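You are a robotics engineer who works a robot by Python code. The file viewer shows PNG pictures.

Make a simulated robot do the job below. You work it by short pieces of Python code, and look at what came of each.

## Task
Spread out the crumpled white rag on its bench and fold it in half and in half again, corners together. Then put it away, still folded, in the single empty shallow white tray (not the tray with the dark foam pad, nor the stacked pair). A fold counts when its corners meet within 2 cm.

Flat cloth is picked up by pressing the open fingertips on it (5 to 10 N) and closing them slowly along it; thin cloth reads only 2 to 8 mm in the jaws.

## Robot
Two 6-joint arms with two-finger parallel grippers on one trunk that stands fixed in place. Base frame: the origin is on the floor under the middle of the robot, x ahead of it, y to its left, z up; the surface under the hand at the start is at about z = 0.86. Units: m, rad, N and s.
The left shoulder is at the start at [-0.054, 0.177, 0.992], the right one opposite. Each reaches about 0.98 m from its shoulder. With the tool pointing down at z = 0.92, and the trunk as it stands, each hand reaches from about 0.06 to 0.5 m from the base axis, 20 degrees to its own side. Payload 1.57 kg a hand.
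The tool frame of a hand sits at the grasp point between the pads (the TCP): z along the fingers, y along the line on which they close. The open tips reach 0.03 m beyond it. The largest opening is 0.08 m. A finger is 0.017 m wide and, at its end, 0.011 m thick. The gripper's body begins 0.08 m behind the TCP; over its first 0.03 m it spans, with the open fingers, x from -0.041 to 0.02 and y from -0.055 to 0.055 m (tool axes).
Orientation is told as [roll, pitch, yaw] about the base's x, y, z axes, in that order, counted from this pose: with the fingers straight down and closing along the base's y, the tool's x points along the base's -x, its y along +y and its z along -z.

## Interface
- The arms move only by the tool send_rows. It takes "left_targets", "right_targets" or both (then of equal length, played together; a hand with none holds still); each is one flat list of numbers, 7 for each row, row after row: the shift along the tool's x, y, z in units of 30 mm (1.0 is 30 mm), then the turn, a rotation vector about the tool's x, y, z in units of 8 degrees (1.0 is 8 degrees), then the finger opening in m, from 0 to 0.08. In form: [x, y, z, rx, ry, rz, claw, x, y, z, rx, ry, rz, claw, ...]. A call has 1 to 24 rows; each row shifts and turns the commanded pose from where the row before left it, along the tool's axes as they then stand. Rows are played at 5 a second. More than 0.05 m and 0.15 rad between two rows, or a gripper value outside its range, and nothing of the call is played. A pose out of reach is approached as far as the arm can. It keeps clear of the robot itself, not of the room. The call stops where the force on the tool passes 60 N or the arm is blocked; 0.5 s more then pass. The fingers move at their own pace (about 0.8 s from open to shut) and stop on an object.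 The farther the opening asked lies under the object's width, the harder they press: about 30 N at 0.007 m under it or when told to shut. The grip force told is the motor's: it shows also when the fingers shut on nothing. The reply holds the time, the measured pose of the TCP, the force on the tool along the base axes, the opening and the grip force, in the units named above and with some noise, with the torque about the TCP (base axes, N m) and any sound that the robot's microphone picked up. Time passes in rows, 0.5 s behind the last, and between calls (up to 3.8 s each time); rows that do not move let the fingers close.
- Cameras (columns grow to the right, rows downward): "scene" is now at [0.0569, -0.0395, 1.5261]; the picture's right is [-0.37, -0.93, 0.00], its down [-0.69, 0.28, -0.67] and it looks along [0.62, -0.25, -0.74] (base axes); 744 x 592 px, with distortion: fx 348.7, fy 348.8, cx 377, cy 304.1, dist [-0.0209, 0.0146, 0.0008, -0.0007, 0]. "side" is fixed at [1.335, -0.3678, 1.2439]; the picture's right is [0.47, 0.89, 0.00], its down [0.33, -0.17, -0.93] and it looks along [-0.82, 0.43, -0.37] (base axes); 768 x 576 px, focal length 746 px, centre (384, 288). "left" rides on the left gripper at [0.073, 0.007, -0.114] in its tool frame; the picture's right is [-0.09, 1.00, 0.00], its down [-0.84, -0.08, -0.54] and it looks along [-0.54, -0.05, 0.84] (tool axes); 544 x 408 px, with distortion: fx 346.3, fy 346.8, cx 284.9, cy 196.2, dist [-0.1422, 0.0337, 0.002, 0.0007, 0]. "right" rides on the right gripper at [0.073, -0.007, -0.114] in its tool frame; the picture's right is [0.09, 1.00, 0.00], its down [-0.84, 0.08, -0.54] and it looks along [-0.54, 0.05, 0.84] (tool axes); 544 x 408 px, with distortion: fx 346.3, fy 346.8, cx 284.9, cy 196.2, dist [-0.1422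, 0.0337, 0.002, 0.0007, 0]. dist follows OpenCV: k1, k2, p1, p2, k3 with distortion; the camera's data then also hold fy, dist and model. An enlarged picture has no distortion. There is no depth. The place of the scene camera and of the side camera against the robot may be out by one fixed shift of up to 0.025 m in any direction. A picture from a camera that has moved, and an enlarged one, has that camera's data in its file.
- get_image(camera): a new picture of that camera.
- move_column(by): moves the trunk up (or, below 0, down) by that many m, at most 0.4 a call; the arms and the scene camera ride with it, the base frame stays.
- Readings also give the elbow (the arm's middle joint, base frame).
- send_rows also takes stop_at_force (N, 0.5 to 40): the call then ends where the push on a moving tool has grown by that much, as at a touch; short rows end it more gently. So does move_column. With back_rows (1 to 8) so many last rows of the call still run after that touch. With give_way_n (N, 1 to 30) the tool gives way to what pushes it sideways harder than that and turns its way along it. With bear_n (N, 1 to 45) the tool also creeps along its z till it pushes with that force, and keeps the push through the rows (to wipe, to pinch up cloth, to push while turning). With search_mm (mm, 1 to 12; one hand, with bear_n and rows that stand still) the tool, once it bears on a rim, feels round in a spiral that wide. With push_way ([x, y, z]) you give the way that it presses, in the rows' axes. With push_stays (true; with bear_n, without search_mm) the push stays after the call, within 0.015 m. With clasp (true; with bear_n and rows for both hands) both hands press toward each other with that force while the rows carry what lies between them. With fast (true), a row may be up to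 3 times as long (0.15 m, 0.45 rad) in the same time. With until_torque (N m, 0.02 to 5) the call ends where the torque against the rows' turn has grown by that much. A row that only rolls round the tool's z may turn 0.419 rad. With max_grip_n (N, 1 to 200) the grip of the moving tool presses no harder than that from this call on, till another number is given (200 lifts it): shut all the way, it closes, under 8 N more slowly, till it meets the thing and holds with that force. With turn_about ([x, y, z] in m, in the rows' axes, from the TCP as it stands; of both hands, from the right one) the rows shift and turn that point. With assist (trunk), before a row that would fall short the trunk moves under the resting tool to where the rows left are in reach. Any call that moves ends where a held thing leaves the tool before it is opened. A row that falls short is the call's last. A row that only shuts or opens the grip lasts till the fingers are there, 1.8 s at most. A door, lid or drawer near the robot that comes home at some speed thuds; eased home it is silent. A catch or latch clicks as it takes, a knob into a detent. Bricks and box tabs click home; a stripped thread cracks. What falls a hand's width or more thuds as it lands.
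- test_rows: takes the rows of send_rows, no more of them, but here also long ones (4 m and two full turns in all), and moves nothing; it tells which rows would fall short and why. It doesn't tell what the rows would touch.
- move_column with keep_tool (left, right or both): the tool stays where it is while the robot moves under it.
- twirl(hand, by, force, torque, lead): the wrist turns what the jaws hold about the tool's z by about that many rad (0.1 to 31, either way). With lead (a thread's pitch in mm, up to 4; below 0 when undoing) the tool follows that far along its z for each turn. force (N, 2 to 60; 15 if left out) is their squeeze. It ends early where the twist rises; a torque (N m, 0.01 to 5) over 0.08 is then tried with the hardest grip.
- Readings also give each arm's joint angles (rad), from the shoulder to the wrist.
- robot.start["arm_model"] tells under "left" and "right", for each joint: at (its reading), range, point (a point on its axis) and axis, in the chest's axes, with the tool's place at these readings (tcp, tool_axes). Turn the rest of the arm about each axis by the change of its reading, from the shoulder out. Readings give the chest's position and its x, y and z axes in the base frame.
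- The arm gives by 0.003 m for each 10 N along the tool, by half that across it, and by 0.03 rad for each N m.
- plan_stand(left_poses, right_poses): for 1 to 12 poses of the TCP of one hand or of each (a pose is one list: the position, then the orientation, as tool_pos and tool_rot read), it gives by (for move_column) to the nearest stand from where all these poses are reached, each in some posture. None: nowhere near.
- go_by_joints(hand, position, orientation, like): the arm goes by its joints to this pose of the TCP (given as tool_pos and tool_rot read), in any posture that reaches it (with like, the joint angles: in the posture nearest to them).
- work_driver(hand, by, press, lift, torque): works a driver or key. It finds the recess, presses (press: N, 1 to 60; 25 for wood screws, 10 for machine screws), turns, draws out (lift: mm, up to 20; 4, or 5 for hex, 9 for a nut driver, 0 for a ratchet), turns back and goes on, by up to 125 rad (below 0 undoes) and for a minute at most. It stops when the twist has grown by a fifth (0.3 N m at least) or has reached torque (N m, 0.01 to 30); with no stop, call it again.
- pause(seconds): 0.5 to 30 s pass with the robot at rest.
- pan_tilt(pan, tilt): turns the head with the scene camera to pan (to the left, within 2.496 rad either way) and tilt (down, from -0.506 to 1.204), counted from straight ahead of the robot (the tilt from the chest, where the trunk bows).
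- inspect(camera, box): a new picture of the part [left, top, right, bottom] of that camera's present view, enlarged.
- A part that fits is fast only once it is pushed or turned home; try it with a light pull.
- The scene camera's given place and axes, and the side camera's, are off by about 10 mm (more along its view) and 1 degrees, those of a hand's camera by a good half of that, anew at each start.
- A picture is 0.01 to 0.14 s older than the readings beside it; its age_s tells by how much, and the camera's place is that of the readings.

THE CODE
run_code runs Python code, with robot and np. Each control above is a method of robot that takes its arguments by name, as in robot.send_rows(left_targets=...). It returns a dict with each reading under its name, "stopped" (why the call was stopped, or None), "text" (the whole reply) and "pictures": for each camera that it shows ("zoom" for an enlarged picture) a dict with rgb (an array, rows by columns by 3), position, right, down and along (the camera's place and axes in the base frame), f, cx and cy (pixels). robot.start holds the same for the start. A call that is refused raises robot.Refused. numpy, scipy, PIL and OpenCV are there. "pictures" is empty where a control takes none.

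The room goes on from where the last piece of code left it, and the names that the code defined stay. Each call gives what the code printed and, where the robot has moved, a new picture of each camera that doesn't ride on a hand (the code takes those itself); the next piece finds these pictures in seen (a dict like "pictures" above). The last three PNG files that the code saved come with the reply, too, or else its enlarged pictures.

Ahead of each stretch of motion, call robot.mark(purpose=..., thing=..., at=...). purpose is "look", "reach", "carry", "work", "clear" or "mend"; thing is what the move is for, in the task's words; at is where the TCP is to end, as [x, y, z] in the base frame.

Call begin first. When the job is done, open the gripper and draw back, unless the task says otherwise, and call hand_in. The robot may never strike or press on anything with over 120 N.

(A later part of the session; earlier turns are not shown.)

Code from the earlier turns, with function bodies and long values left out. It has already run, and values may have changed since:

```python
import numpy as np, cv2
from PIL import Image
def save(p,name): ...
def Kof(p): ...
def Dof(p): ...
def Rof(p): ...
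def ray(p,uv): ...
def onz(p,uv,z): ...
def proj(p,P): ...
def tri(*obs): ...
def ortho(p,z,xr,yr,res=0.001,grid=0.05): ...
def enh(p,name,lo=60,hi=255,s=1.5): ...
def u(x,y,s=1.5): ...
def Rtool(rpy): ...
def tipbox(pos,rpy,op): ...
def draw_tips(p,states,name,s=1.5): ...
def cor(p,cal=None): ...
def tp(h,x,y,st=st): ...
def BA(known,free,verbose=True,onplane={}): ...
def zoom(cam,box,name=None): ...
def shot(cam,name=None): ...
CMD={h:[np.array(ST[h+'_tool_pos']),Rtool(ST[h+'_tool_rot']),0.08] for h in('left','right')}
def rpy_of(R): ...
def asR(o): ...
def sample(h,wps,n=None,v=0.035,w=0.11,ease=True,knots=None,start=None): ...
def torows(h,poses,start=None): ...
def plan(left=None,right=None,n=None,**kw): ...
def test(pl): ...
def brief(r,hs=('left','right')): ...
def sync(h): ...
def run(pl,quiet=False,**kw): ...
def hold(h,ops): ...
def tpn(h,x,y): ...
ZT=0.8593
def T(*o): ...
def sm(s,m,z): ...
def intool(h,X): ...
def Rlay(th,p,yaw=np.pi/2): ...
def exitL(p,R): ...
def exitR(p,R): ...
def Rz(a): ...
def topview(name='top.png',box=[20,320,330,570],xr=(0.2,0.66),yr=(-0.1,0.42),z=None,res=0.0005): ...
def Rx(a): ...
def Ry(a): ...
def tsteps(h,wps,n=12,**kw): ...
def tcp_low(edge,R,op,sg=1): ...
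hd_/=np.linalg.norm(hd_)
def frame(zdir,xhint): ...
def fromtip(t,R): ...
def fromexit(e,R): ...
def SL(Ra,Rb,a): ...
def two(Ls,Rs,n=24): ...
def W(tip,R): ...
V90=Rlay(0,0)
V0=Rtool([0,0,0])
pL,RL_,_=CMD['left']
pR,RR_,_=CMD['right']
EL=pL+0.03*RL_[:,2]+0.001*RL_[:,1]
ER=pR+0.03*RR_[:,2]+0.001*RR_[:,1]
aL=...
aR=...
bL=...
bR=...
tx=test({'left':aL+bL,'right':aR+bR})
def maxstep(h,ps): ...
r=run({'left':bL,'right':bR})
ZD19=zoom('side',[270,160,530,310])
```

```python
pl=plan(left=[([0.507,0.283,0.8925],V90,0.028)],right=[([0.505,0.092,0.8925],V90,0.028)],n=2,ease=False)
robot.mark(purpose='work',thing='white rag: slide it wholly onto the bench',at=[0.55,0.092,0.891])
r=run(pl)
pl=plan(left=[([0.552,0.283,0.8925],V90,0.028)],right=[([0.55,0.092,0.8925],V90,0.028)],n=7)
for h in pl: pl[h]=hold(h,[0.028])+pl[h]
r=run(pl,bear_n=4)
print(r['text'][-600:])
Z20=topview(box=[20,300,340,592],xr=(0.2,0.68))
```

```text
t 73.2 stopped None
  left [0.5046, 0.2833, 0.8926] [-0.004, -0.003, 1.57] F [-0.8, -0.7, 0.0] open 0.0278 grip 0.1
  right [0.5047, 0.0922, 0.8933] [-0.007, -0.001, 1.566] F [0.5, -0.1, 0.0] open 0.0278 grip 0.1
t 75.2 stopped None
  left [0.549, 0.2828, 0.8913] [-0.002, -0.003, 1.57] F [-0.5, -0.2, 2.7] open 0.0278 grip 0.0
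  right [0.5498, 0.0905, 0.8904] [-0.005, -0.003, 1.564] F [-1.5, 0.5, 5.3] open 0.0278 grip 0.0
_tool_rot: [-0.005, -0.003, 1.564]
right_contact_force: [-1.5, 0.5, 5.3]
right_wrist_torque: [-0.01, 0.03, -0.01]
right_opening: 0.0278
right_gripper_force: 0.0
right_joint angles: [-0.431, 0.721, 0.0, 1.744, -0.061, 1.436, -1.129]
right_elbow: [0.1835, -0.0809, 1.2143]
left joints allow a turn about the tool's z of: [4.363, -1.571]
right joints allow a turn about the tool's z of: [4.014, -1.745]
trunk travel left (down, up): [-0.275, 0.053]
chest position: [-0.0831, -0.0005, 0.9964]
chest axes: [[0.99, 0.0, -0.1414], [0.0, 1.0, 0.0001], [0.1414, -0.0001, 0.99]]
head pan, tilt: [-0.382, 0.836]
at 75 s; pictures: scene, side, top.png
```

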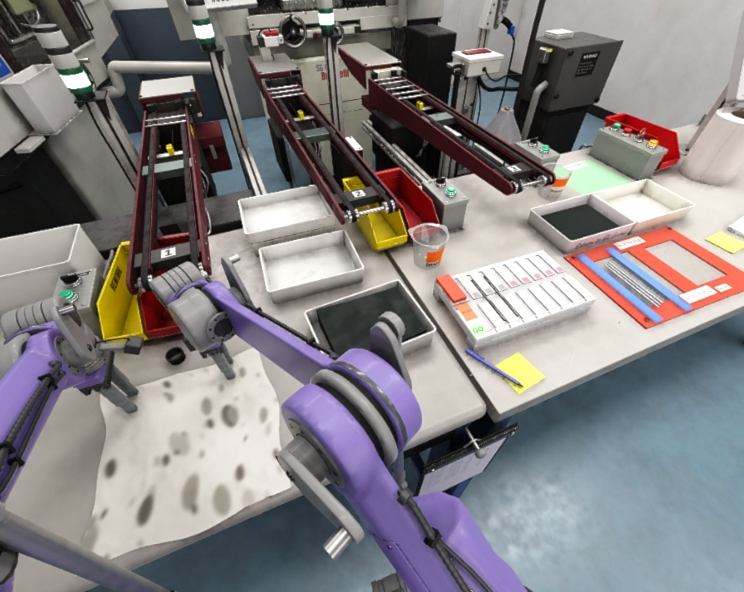

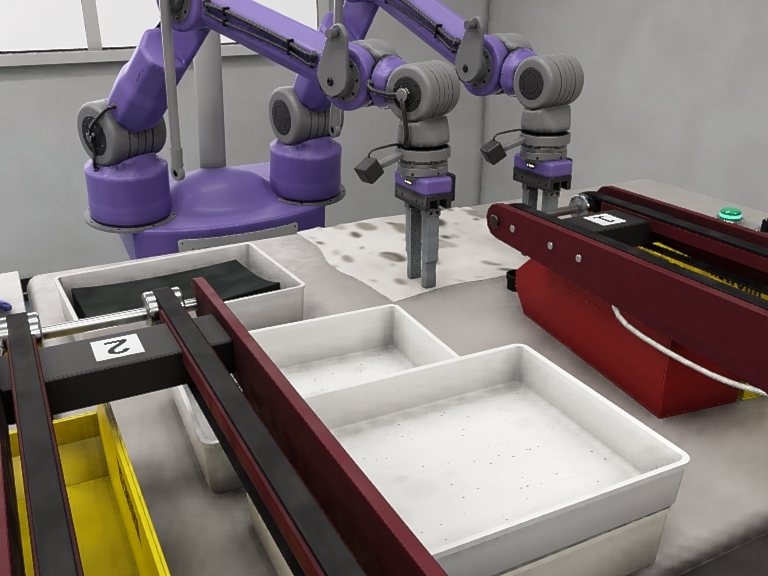

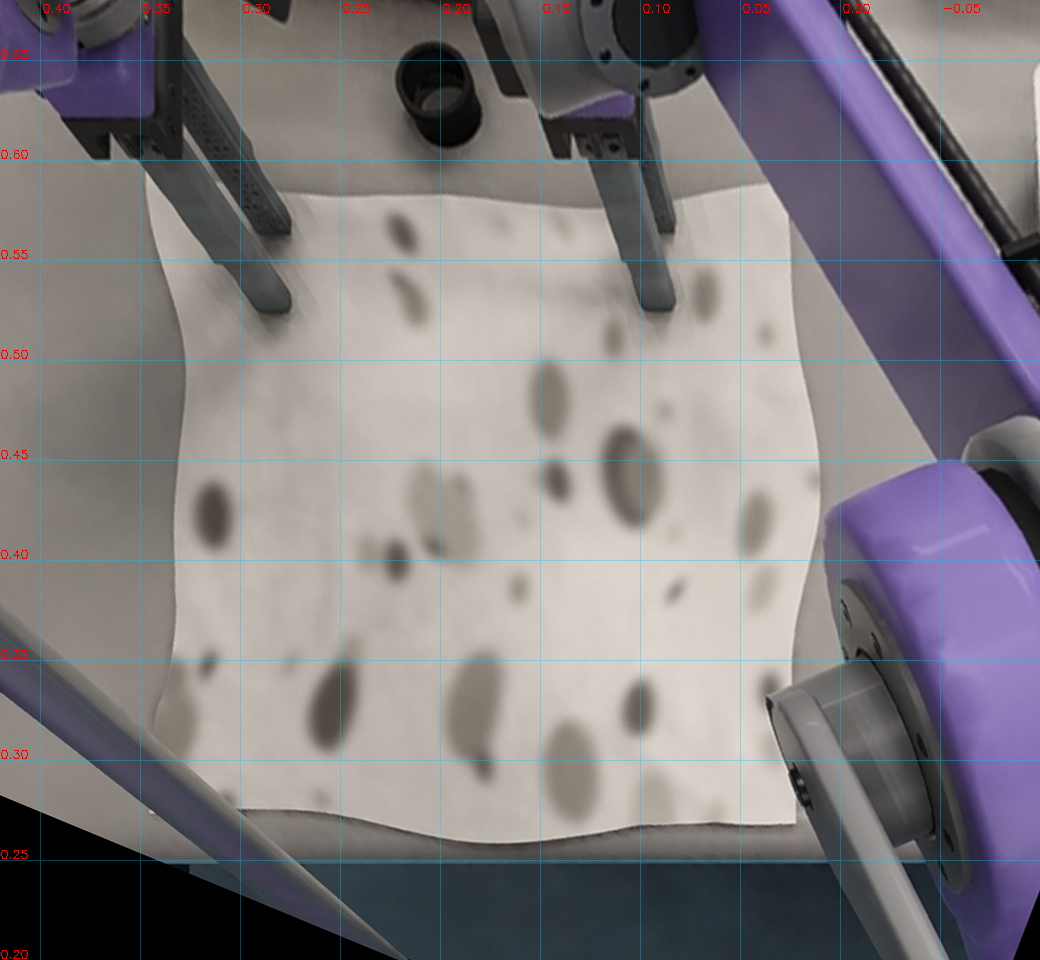

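```python
pl=plan(left=[([0.553,0.292,0.912],V90,0.03),([0.571,0.331,0.915],V90,0.03)],right=[([0.553,0.083,0.912],V90,0.03),([0.568,0.041,0.915],V90,0.03)],n=6)
robot.mark(purpose='reach',thing='far corners of the spread rag',at=[0.568,0.041,0.891])
r=run(pl)
L13=shot('left'); R13=shot('right')
a=ortho(cor(L13),ZT+0.002,(0.52,0.63),(0.28,0.38),res=0.0002,grid=0.01); b=ortho(cor(R13),ZT+0.002,(0.52,0.63),(-0.01,0.09),res=0.0002,grid=0.01)
Image.fromarray(np.hstack([a,b])).save('lr.png')
Z21=topview(box=[20,300,340,592],xr=(0.2,0.68))
```

```text
t 76.7 stopped None
  left [0.5716, 0.3329, 0.9159] [0.004, 0.006, 1.571] F [-0.5, 0.0, -0.2] open 0.0299 grip 0.0
  right [0.5673, 0.042, 0.9158] [0.002, 0.003, 1.575] F [-0.6, -0.2, 0.1] open 0.0296 grip 0.0
at 77 s; pictures: scene, side, lr.png, top.png
```

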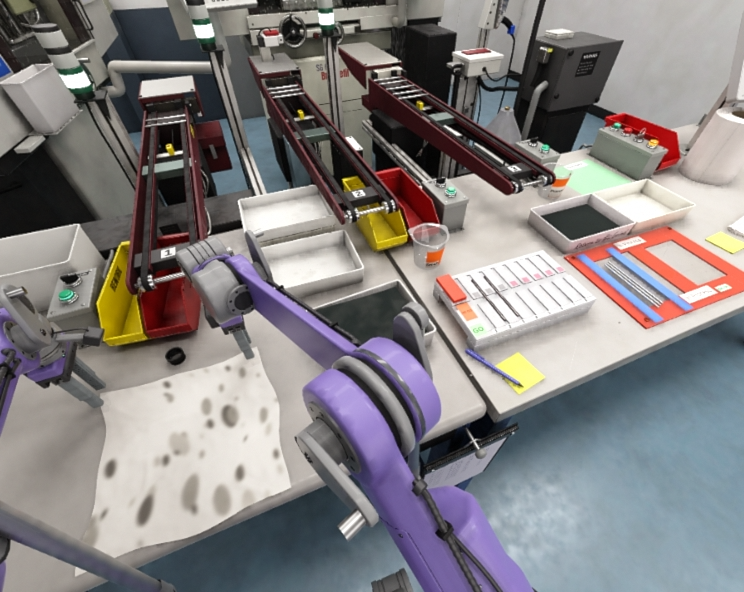

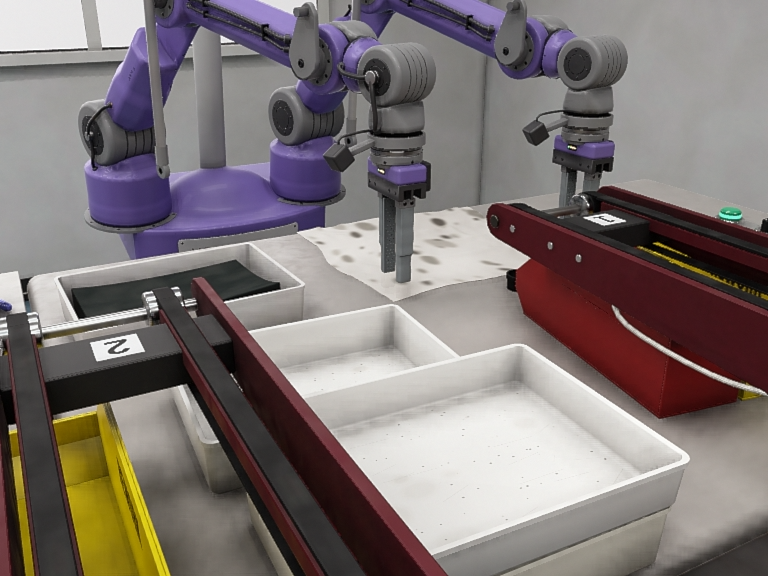

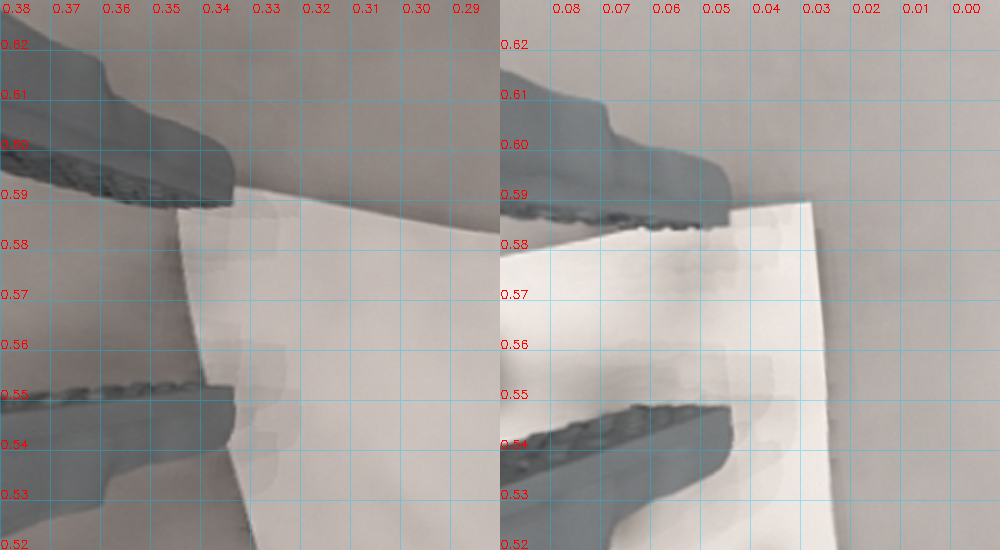

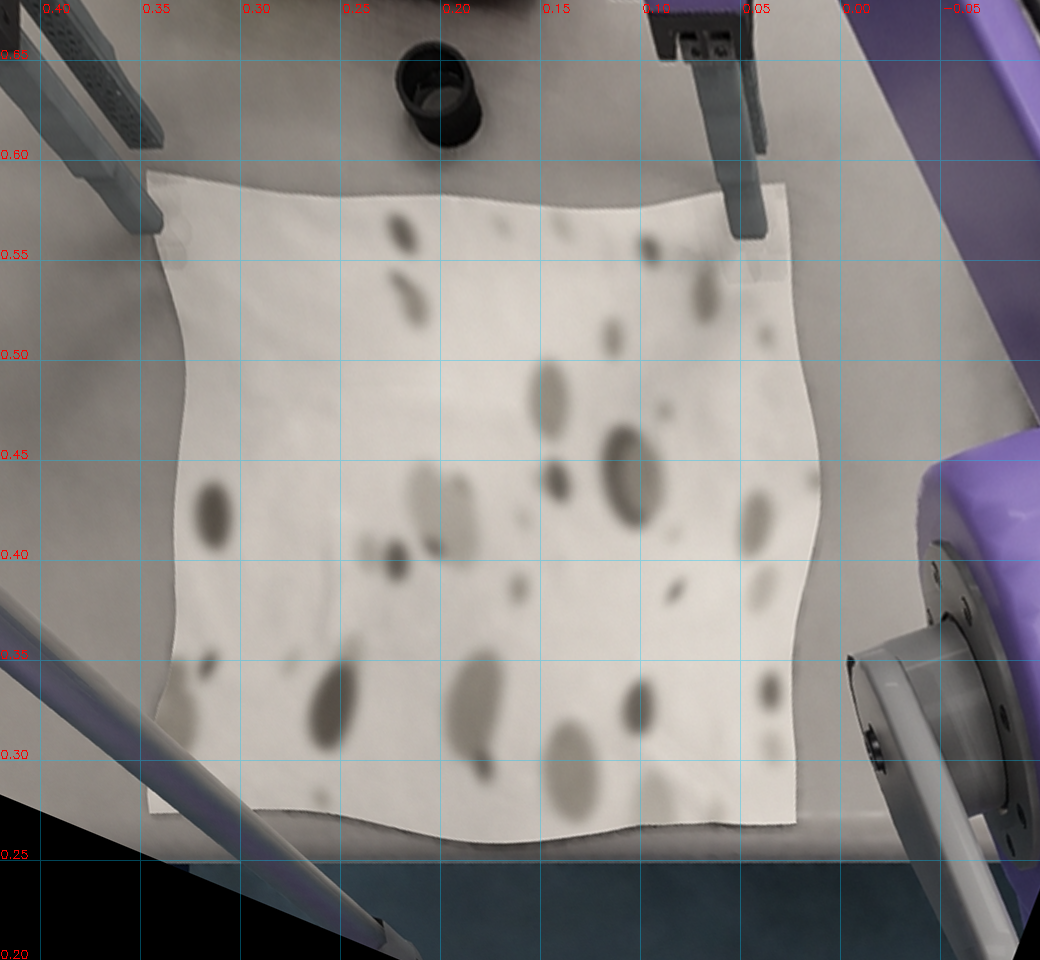

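```python
pl=plan(left=[([0.573,0.328,0.8925],V90,0.03)],right=[([0.568,0.040,0.8925],V90,0.03)],n=3,ease=False)
r=run(pl,quiet=True)
def pinch(h,dirv,op0,n=7,opend=0.0,pre=3):
    p,R,_=CMD[h]; out=[(p.copy(),R,op0)]*pre
    for k in range(1,n+1):
        op=op0*(1-k/n); out.append((p+np.array(dirv)*(op0-max(op,0.0035))/2,R,max(op,opend)))
    return out+[out[-1]]*2
robot.mark(purpose='work',thing='far corners of the rag: pinch them up',at=[0.555,0.04,0.891])
r=run({h:pinch(h,[-1,0,0],0.03) for h in('left','right')},bear_n=7)
a=zoom('left',[200,90,380,225]); b=zoom('right',[200,90,380,225])
Image.fromarray(np.hstack([a['rgb'],b['rgb']]).astype(np.uint8)).save('lr.png')
ZD22=zoom('side',[330,240,458,336],'zd22.png')
```

```text
t 85.1 stopped None
  left [0.5619, 0.3283, 0.8922] [-0.004, -0.002, 1.571] F [1.7, 0.5, 7.8] open 0.0026 grip 5.4
  right [0.555, 0.0411, 0.891] [-0.006, -0.001, 1.574] F [1.8, 0.8, 6.8] open 0.0026 grip 8.9
at 85 s; pictures: scene, side, lr.png, zd22.png
```

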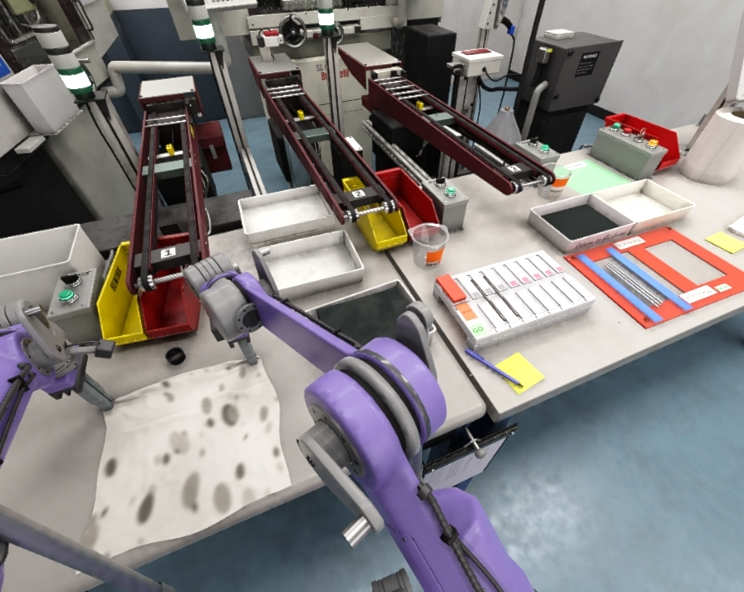

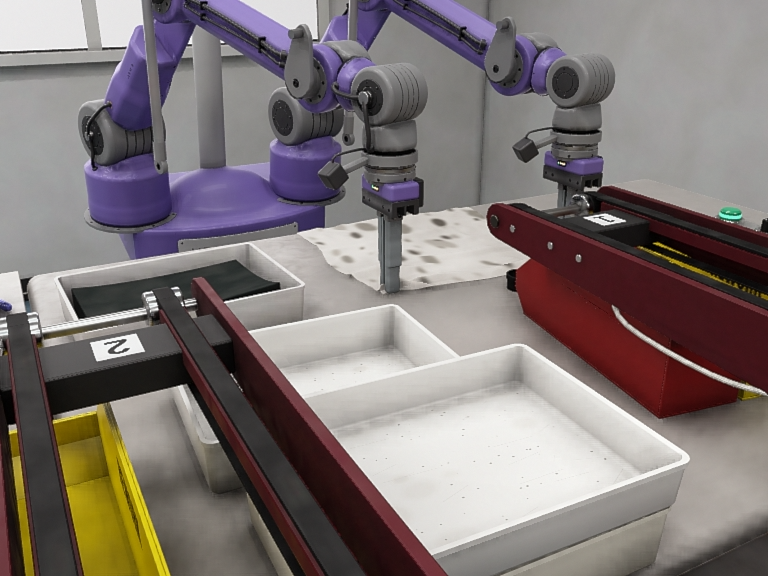

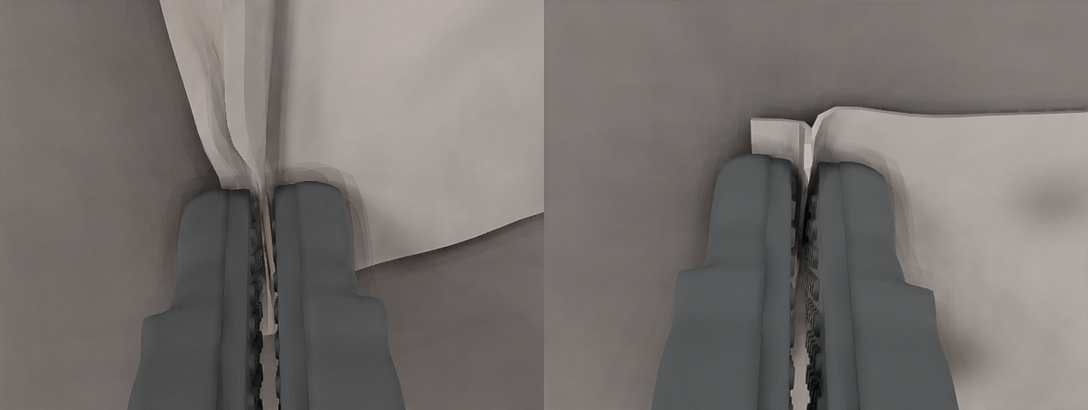

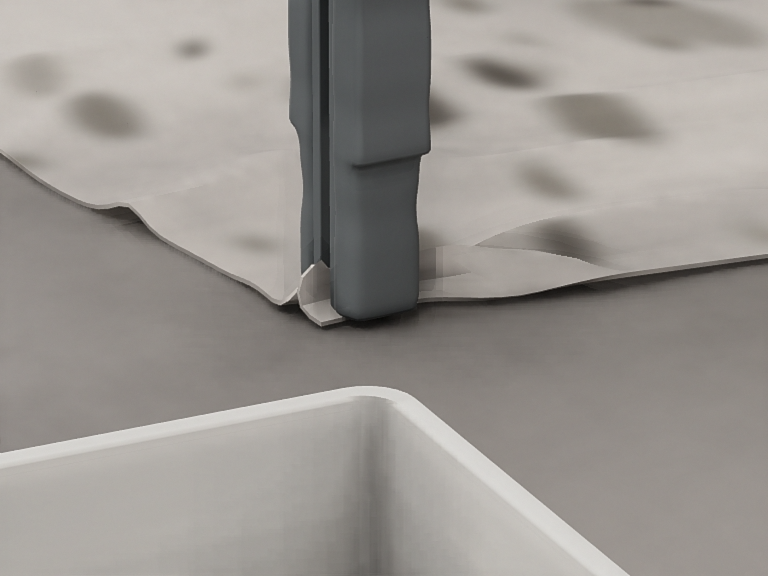

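```python
def foldpath(y0,y1,dx):
    pts=[(0.548,0.884,0.0,0.05),(0.50,0.935,0.08,0.3),(0.43,0.966,0.3,0.55),(0.362,0.932,0.55,0.8),(0.32,0.889,0.68,0.95),(0.303,0.873,0.7,1.0)]
    return [(fromtip([x+dx,y0+(y1-y0)*f,z],Rlay(th,0)),Rlay(th,0),0.0) for x,z,th,f in pts]
pl=plan(left=foldpath(0.3283,0.327,0.006),right=foldpath(0.041,0.0385,0.0),n=22,knots=[2.,4.,4.,4.,3.5,2.])
tx=test(pl); print(tx)
if 'every row' in tx:
    robot.mark(purpose='work',thing='white rag: first fold, far corners to near corners',at=[float(x) for x in pl['right'][-1][0]])
    r=run(pl)
    Z23=topview(box=[20,380,340,592],xr=(0.22,0.55))
    L14=zoom('left',[140,30,440,255]); R14=zoom('right',[140,30,440,255])
    Image.fromarray(np.hstack([L14['rgb'],R14['rgb']]).astype(np.uint8)).save('lr.png')
    ZD23=zoom('side',[270,160,530,310]); enh(ZD23,'zd23.png',20,250,1.5)
```

```text
every row is in reach
t 90.0 stopped None
  left [0.2908, 0.3265, 0.8944] [-0.693, 0.004, 1.575] F [-0.8, -0.2, 0.7] open 0.0025 grip 5.9
  right [0.283, 0.0392, 0.8953] [-0.684, 0.007, 1.568] F [-1.1, -0.8, -0.7] open 0.0026 grip 8.6
at 90 s; pictures: scene, side, top.png, lr.png, zd23.png
```

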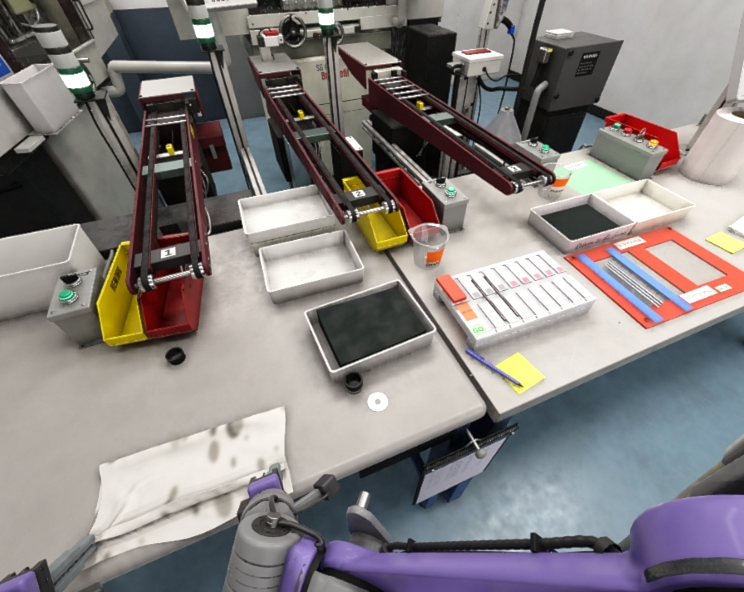

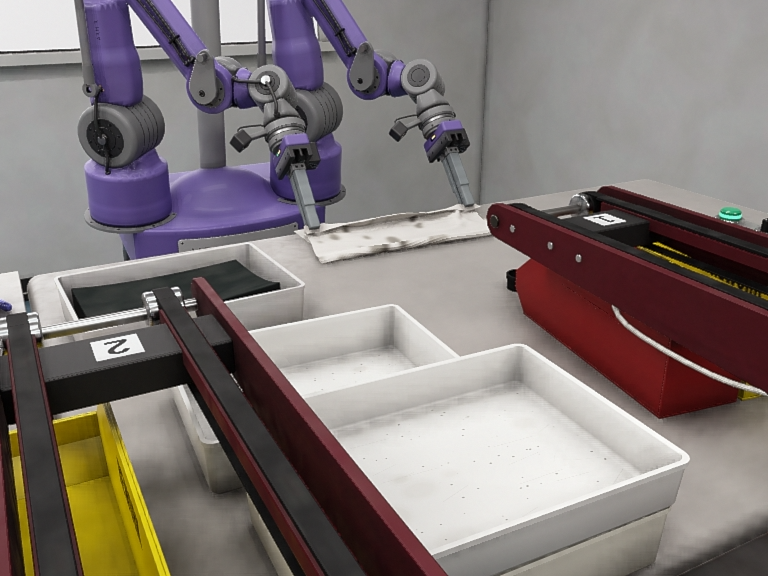

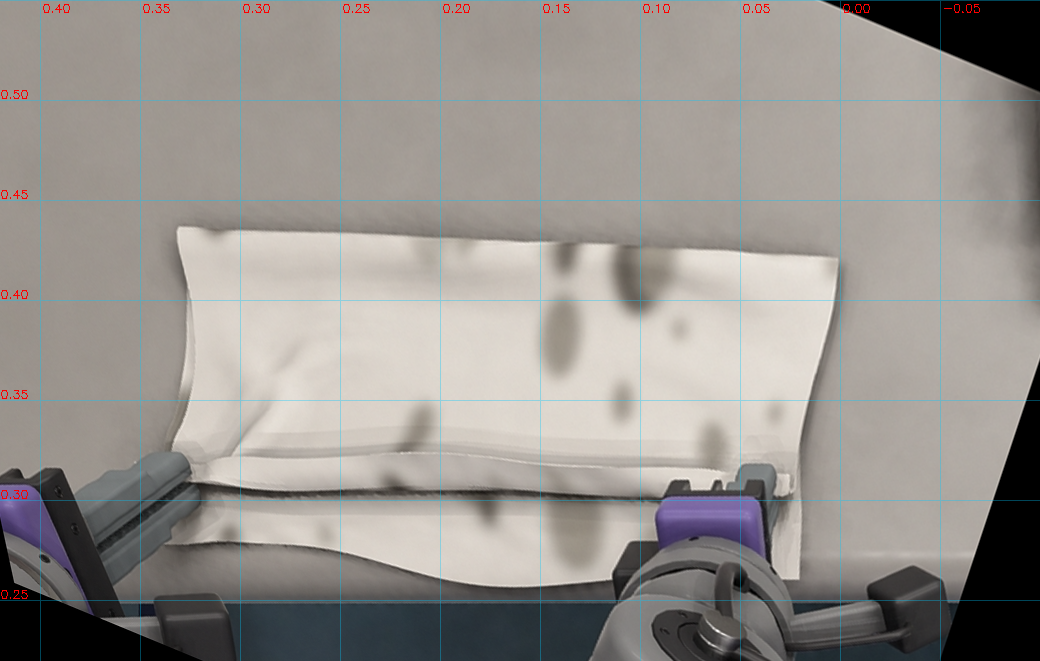

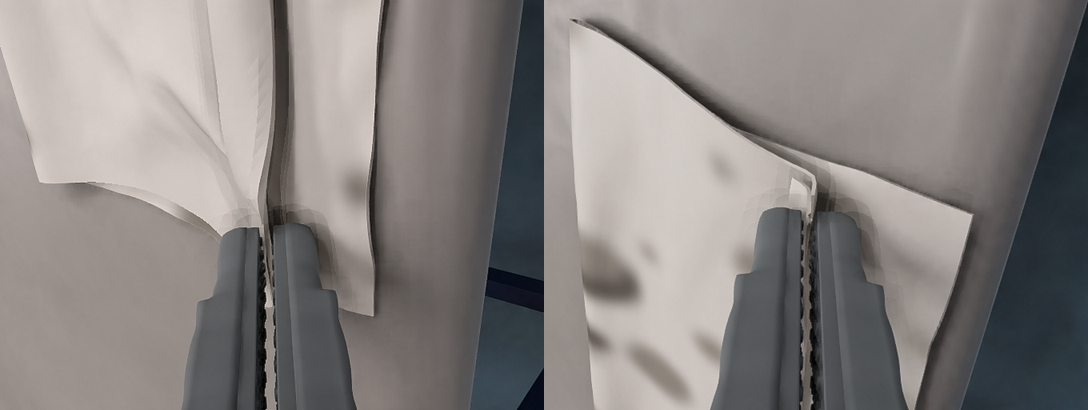

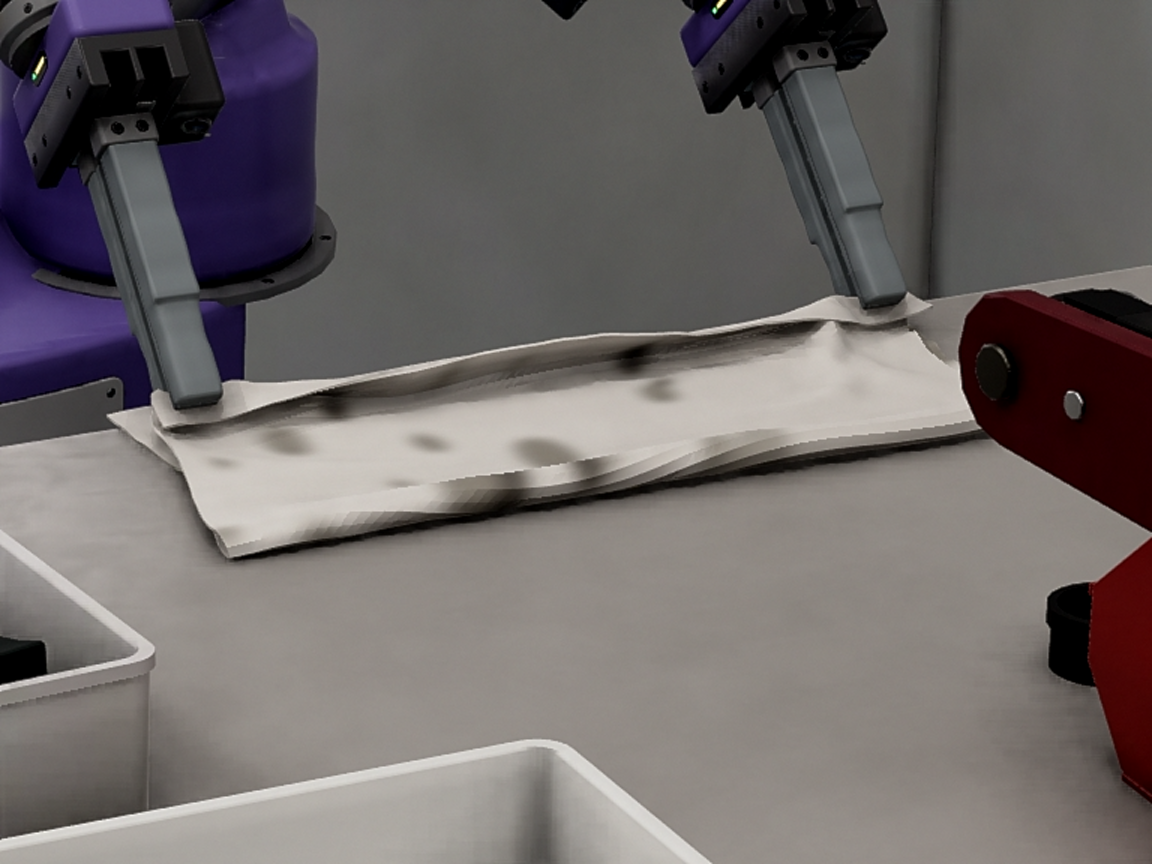

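```python
Rl=Rlay(0.7,0)
EL=np.array([0.3105,0.3275,0.872]); ER=np.array([0.293,0.0375,0.872])
def relrows(E0,E,R):
    out=[(tcp_low(0.4*E0+0.6*E,R,0.0026),R,0.0),(tcp_low(E,R,0.0026),R,0.0)]
    for op,prev in [(0.014,0.008),(0.028,0.021),(0.042,0.035),(0.045,0.044)]:
        out.append((tcp_low(E+[0,0,0.001],R,prev),R,op))
    return out
r=run({'left':relrows(np.array([0.309,0.327,0.873]),EL,Rl),'right':relrows(np.array([0.303,0.0385,0.873]),ER,Rl)})
def handviews(box=[140,30,440,255],name='lr.png'):
    a=zoom('left',box); b=zoom('right',box)
    Image.fromarray(np.hstack([a['rgb'],b['rgb']]).astype(np.uint8)).save(name); return a,b
Z24=topview(box=[20,380,340,592],xr=(0.22,0.55))
L15,R15=handviews()
ZD24=zoom('side',[270,160,530,310]); enh(ZD24,'zd24.png',20,250,1.5)
```

```text
t 91.8 stopped None
  left [0.3055, 0.3267, 0.9071] [-0.695, 0.0, 1.577] F [0.5, 0.3, 0.1] open 0.0446 grip 0.0
  right [0.2919, 0.0374, 0.9118] [-0.693, 0.004, 1.57] F [0.5, -0.1, 0.5] open 0.045 grip 0.1
at 93 s; pictures: scene, side, top.png, lr.png, zd24.png
```

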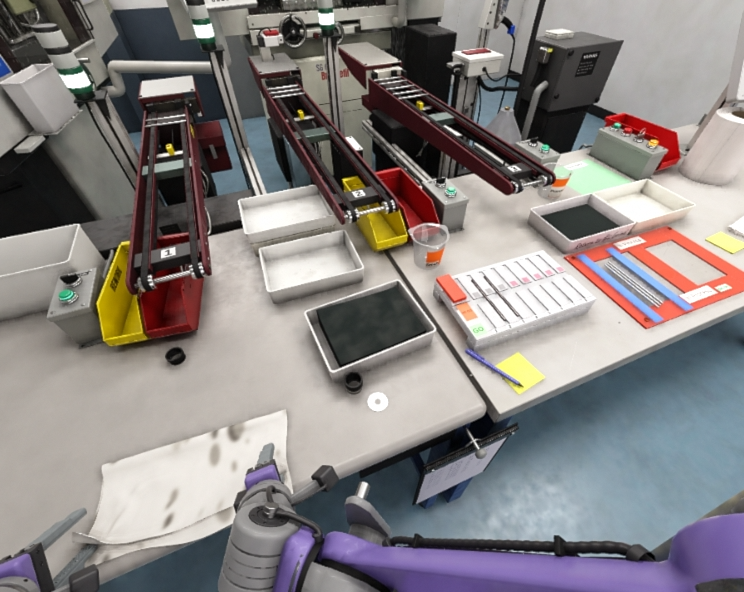

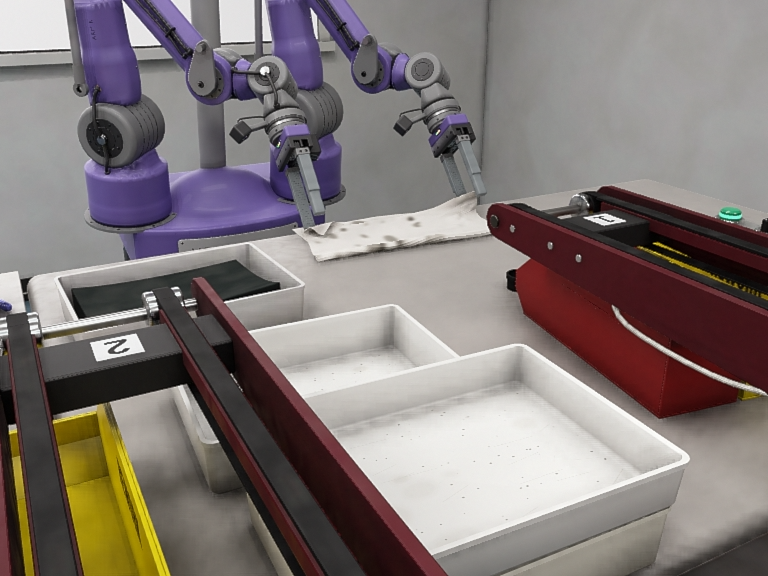

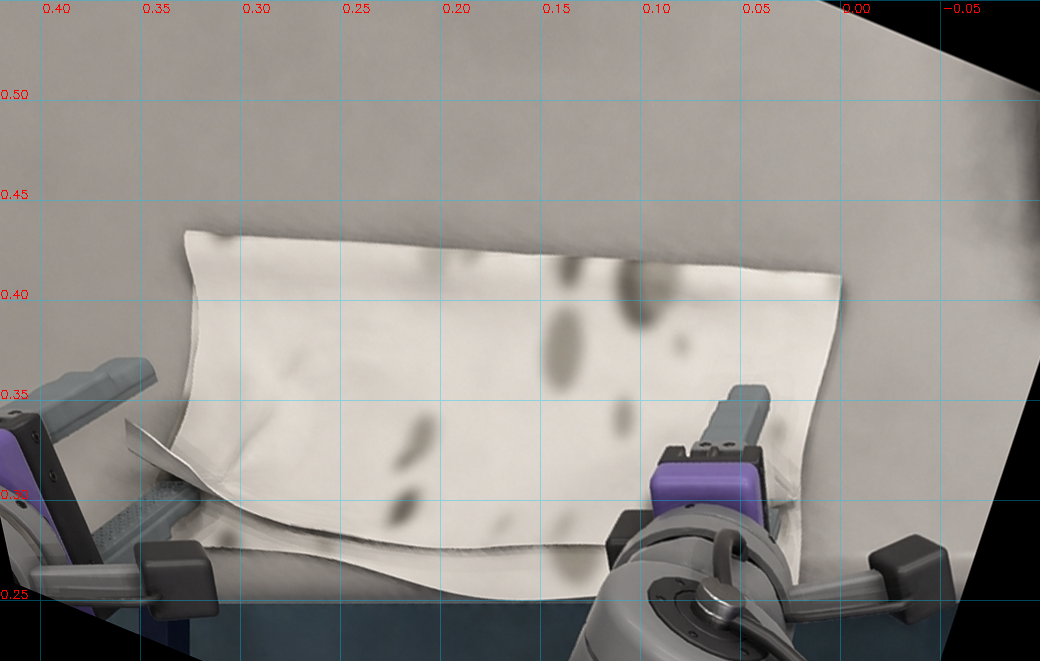

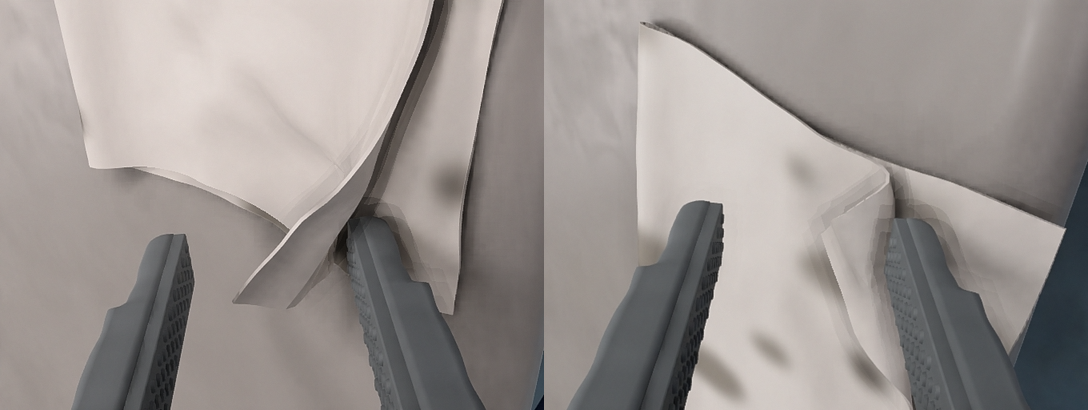

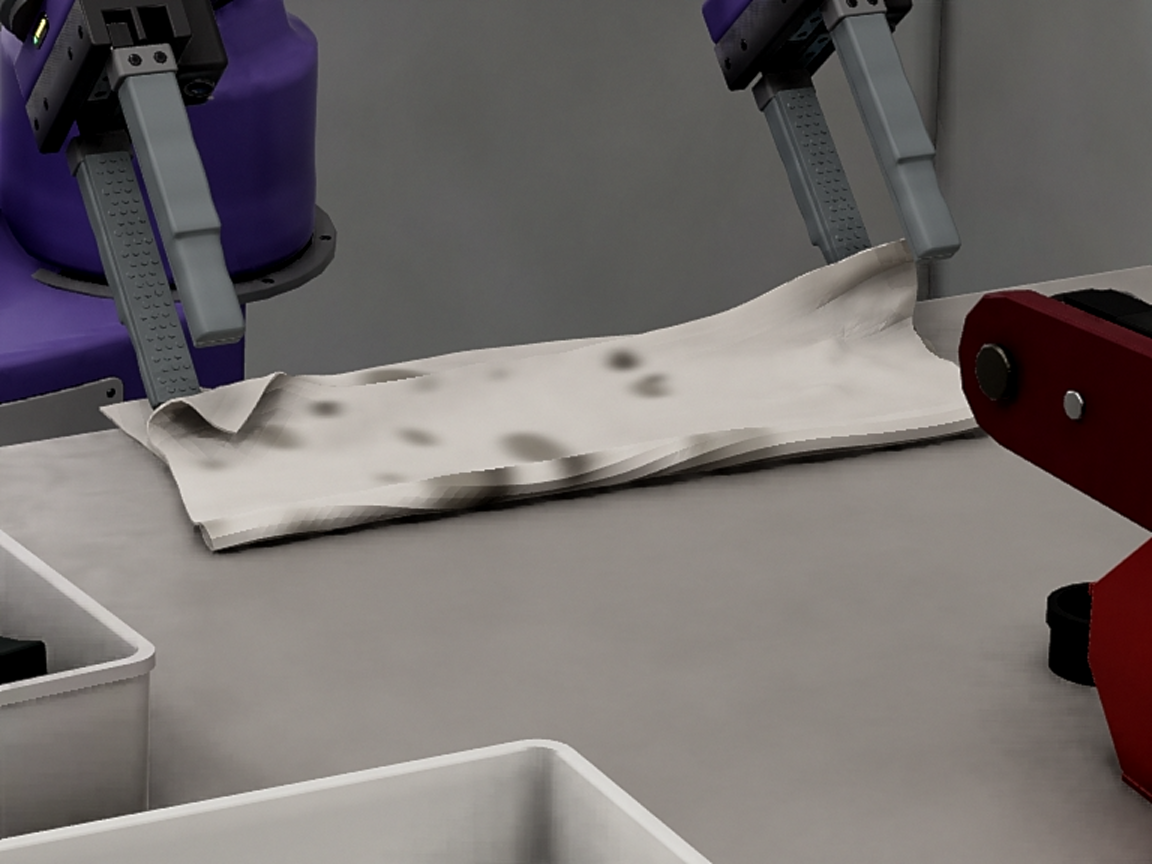

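```python
R16=zoom('right',[240,90,430,232]); enh(R16,'r16.png',40,230,2)
L16=zoom('left',[230,80,420,222]); enh(L16,'l16.png',20,250,2)
ZD25=zoom('side',[280,190,408,286]); enh(ZD25,'zd25.png',40,230,1.5)
```

```text
at 93 s; pictures: r16.png, l16.png, zd25.png
```

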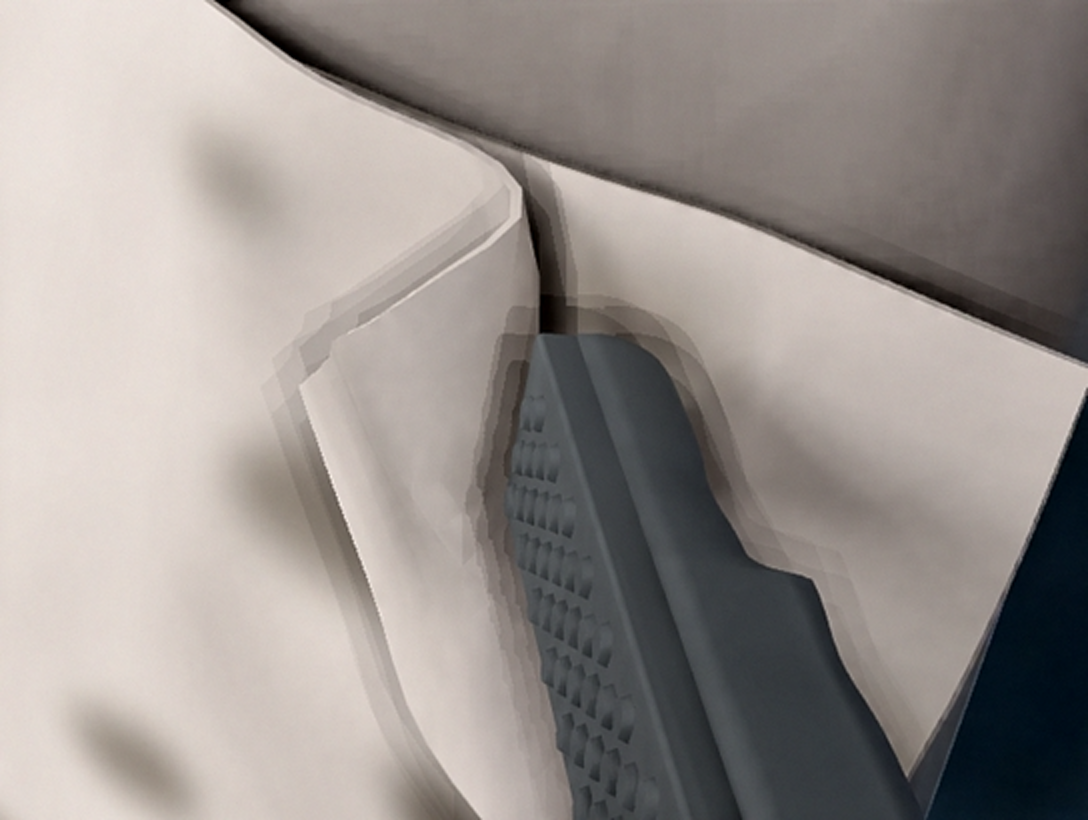

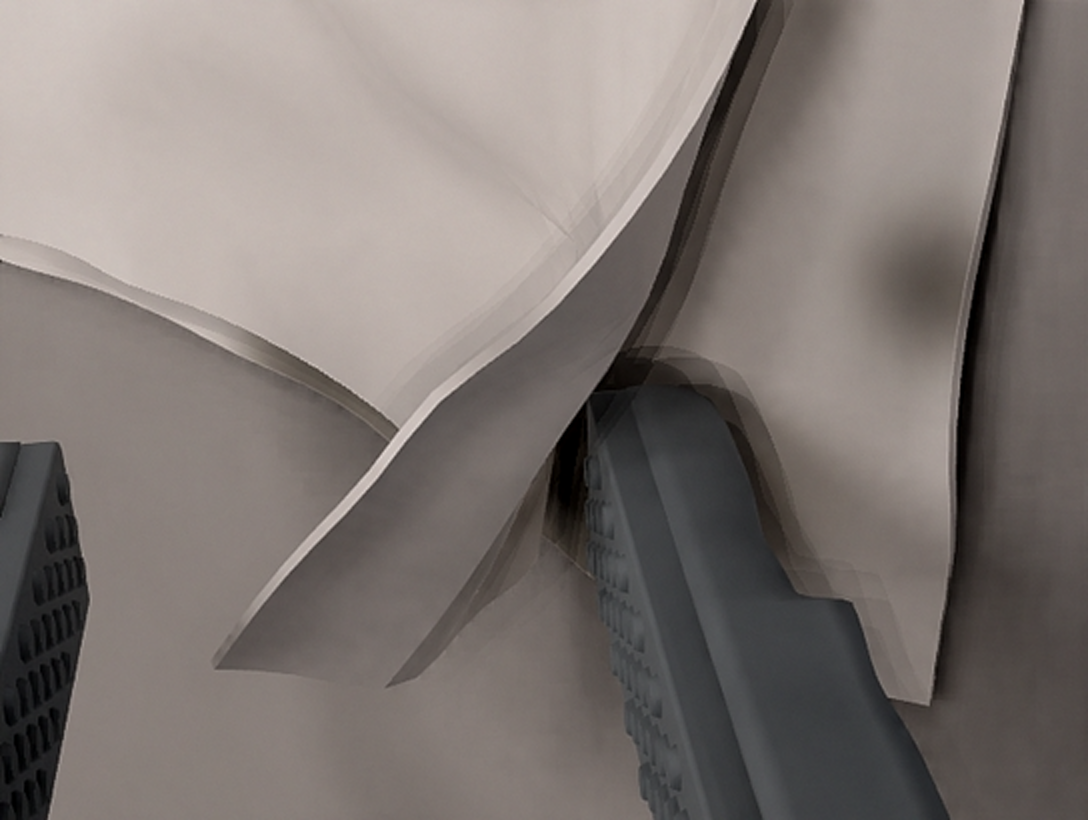

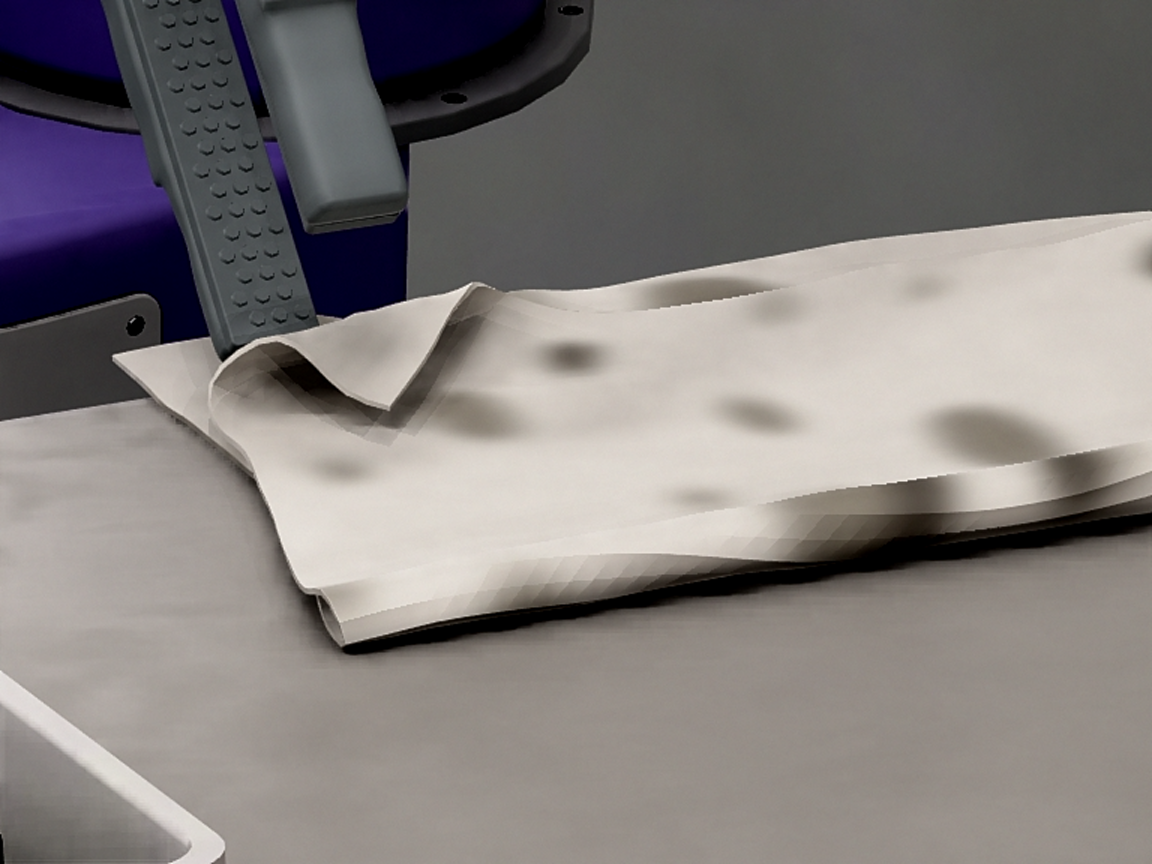

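```python
for nm,o in {'Dtip':[(R16,u(300,386,2)),(ZD25,u(390,408))],'Droll':[(R16,u(521,215,2)),(ZD25,u(240,350))],'Dmid':[(R16,u(440,277,2)),(ZD25,u(290,345))],'C':[(R15,(521,229)),(ZD25,u(112,356))],'spot':[(R16,u(232,180,2)),(ZD25,u(340,470))],
  'Atip':[(L16,u(214,666,2)),(ZD24,u(903,240))],'A2':[(L16,u(387,686,2)),(ZD24,u(915,280))],'A3':[(L16,u(440,395,2)),(ZD24,u(850,255))]}.items():
    X,e=T(*o); print(nm,X.round(4),e)
X,e=T((L16,u(214,666,2)),(Z24,proj(cor(Z24),np.array([0.55-419*0.0005,0.42-126*0.0005,ZT+0.002])))); print('Atip',X.round(4),e)
print('B',onz(cor(L16),u(931,705,2),ZT+0.002).round(4))
print(tpn('right',0,1).round(4),tpn('right',0,-1).round(4),tpn('left',0,1).round(4),tpn('left',0,-1).round(4))
for q in [(400,690),(480,819)]:
    best=min((np.abs(np.concatenate(T((R16,u(*q,2)),(ZD25,u(*w)))[1])).sum(),tuple(w)) for w in np.linspace([390,408],[478,285],60)); print(q,best,T((R16,u(*q,2)),(ZD25,u(*best[1])))[0].round(4))
```

```text
Dtip [0.3198 0.0471 0.8669] [array([ 0.7, -1.3]), array([ 0.5, -0.5])]
Droll [0.2976 0.0249 0.8724] [array([-11.8,  18.6]), array([-12.1,   7.2])]
Dmid [0.3036 0.032  0.8738] [array([-11.2,  17.5]), array([-11.6,   7.7])]
C [0.252  0.0218 0.8608] [array([ 0.8, -1.1]), array([ 0.7, -0.3])]
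spot [0.3341 0.0315 0.8624] [array([ 0.8, -1.5]), array([ 0.7, -0.5])]
Atip [0.3189 0.329  0.9021] [array([ 6.2, -8.9]), array([ 1.9, -2.3])]
A2 [0.315  0.3389 0.8845] [array([  8.2, -12. ]), array([ 2.9, -3.3])]
A3 [0.3053 0.31   0.8919] [array([-10.7,  16.1]), array([-4. ,  3.3])]
Atip [0.324  0.3336 0.899 ] [array([-0.4, -3. ]), array([-1. ,  0.6])]
B [0.276  0.3426 0.8613]
[0.2938 0.0372 0.8743] [0.3284 0.0373 0.9031] [0.3076 0.3267 0.8698] [0.3418 0.3269 0.8983]
(400, 690) (np.float64(1.2), (np.float64(455.62711864406776), np.float64(316.271186440678))) [0.2988 0.069  0.8743]
(480, 819) (np.float64(1.0), (np.float64(475.0169491525424), np.float64(289.1694915254237))) [0.2875 0.0778 0.8748]
at 93 s; pictures: none, as the robot has not moved
```

```python
def farpad(p,R,op): return np.array(p)-0.03*R[:,2]+op/2*R[:,1]
RLw=Rtool([0,0,np.pi/2-0.35]); RRw=Rtool([0,0,np.pi/2+0.42]); op=0.06
aL=sample('left',[(farpad([0.345,0.321,0.886],SL(Rl,RLw,0.55),0.055),SL(Rl,RLw,0.55),0.055),(farpad([0.339,0.312,0.869],RLw,op),RLw,op)],n=8)
aR=sample('right',[(farpad([0.338,0.058,0.888],SL(Rl,RRw,0.55),0.055),SL(Rl,RRw,0.55),0.055),(farpad([0.335,0.069,0.8655],RRw,op),RRw,op)],n=8)
bL=sample('left',[(farpad([0.305,0.324,0.8675],RLw,op),RLw,op),(farpad([0.274,0.335,0.8665],RLw,op),RLw,op)],n=9,start=list(aL[-1]))
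bR=sample('right',[(farpad([0.305,0.055,0.865],RRw,op),RRw,op),(farpad([0.262,0.034,0.866],RRw,op),RRw,op)],n=9,start=list(aR[-1]))
for h,a in(('left',aL),('right',aR)):
    print(h,[(p+0.03*R[:,2]+(o/2)*R[:,1]).round(3).tolist() for p,R,o in a], [round(float((p+0.03*R[:,2]+(o/2+0.011)*R[:,1])[2]),4) for p,R,o in a])
print(test({'left':aL+bL,'right':aR+bR}),maxstep('left',aL+bL),maxstep('right',aR+bR))
```

```text
left [[0.308, 0.328, 0.872], [0.304, 0.329, 0.871], [0.3, 0.33, 0.87], [0.295, 0.331, 0.869], [0.291, 0.332, 0.869], [0.287, 0.333, 0.869], [0.284, 0.333, 0.869], [0.283, 0.333, 0.869]] [0.8653, 0.8649, 0.8649, 0.8654, 0.8664, 0.8676, 0.8685, 0.869]
right [[0.292, 0.039, 0.872], [0.292, 0.042, 0.871], [0.29, 0.044, 0.871], [0.288, 0.045, 0.871], [0.285, 0.046, 0.871], [0.283, 0.046, 0.869], [0.281, 0.045, 0.866], [0.28, 0.045, 0.866]] [0.8655, 0.8656, 0.8662, 0.8673, 0.8681, 0.8673, 0.8661, 0.8655]
every row is in reach (0.009, 0.122) (0.011, 0.127)
at 93 s; pictures: scene, side
```

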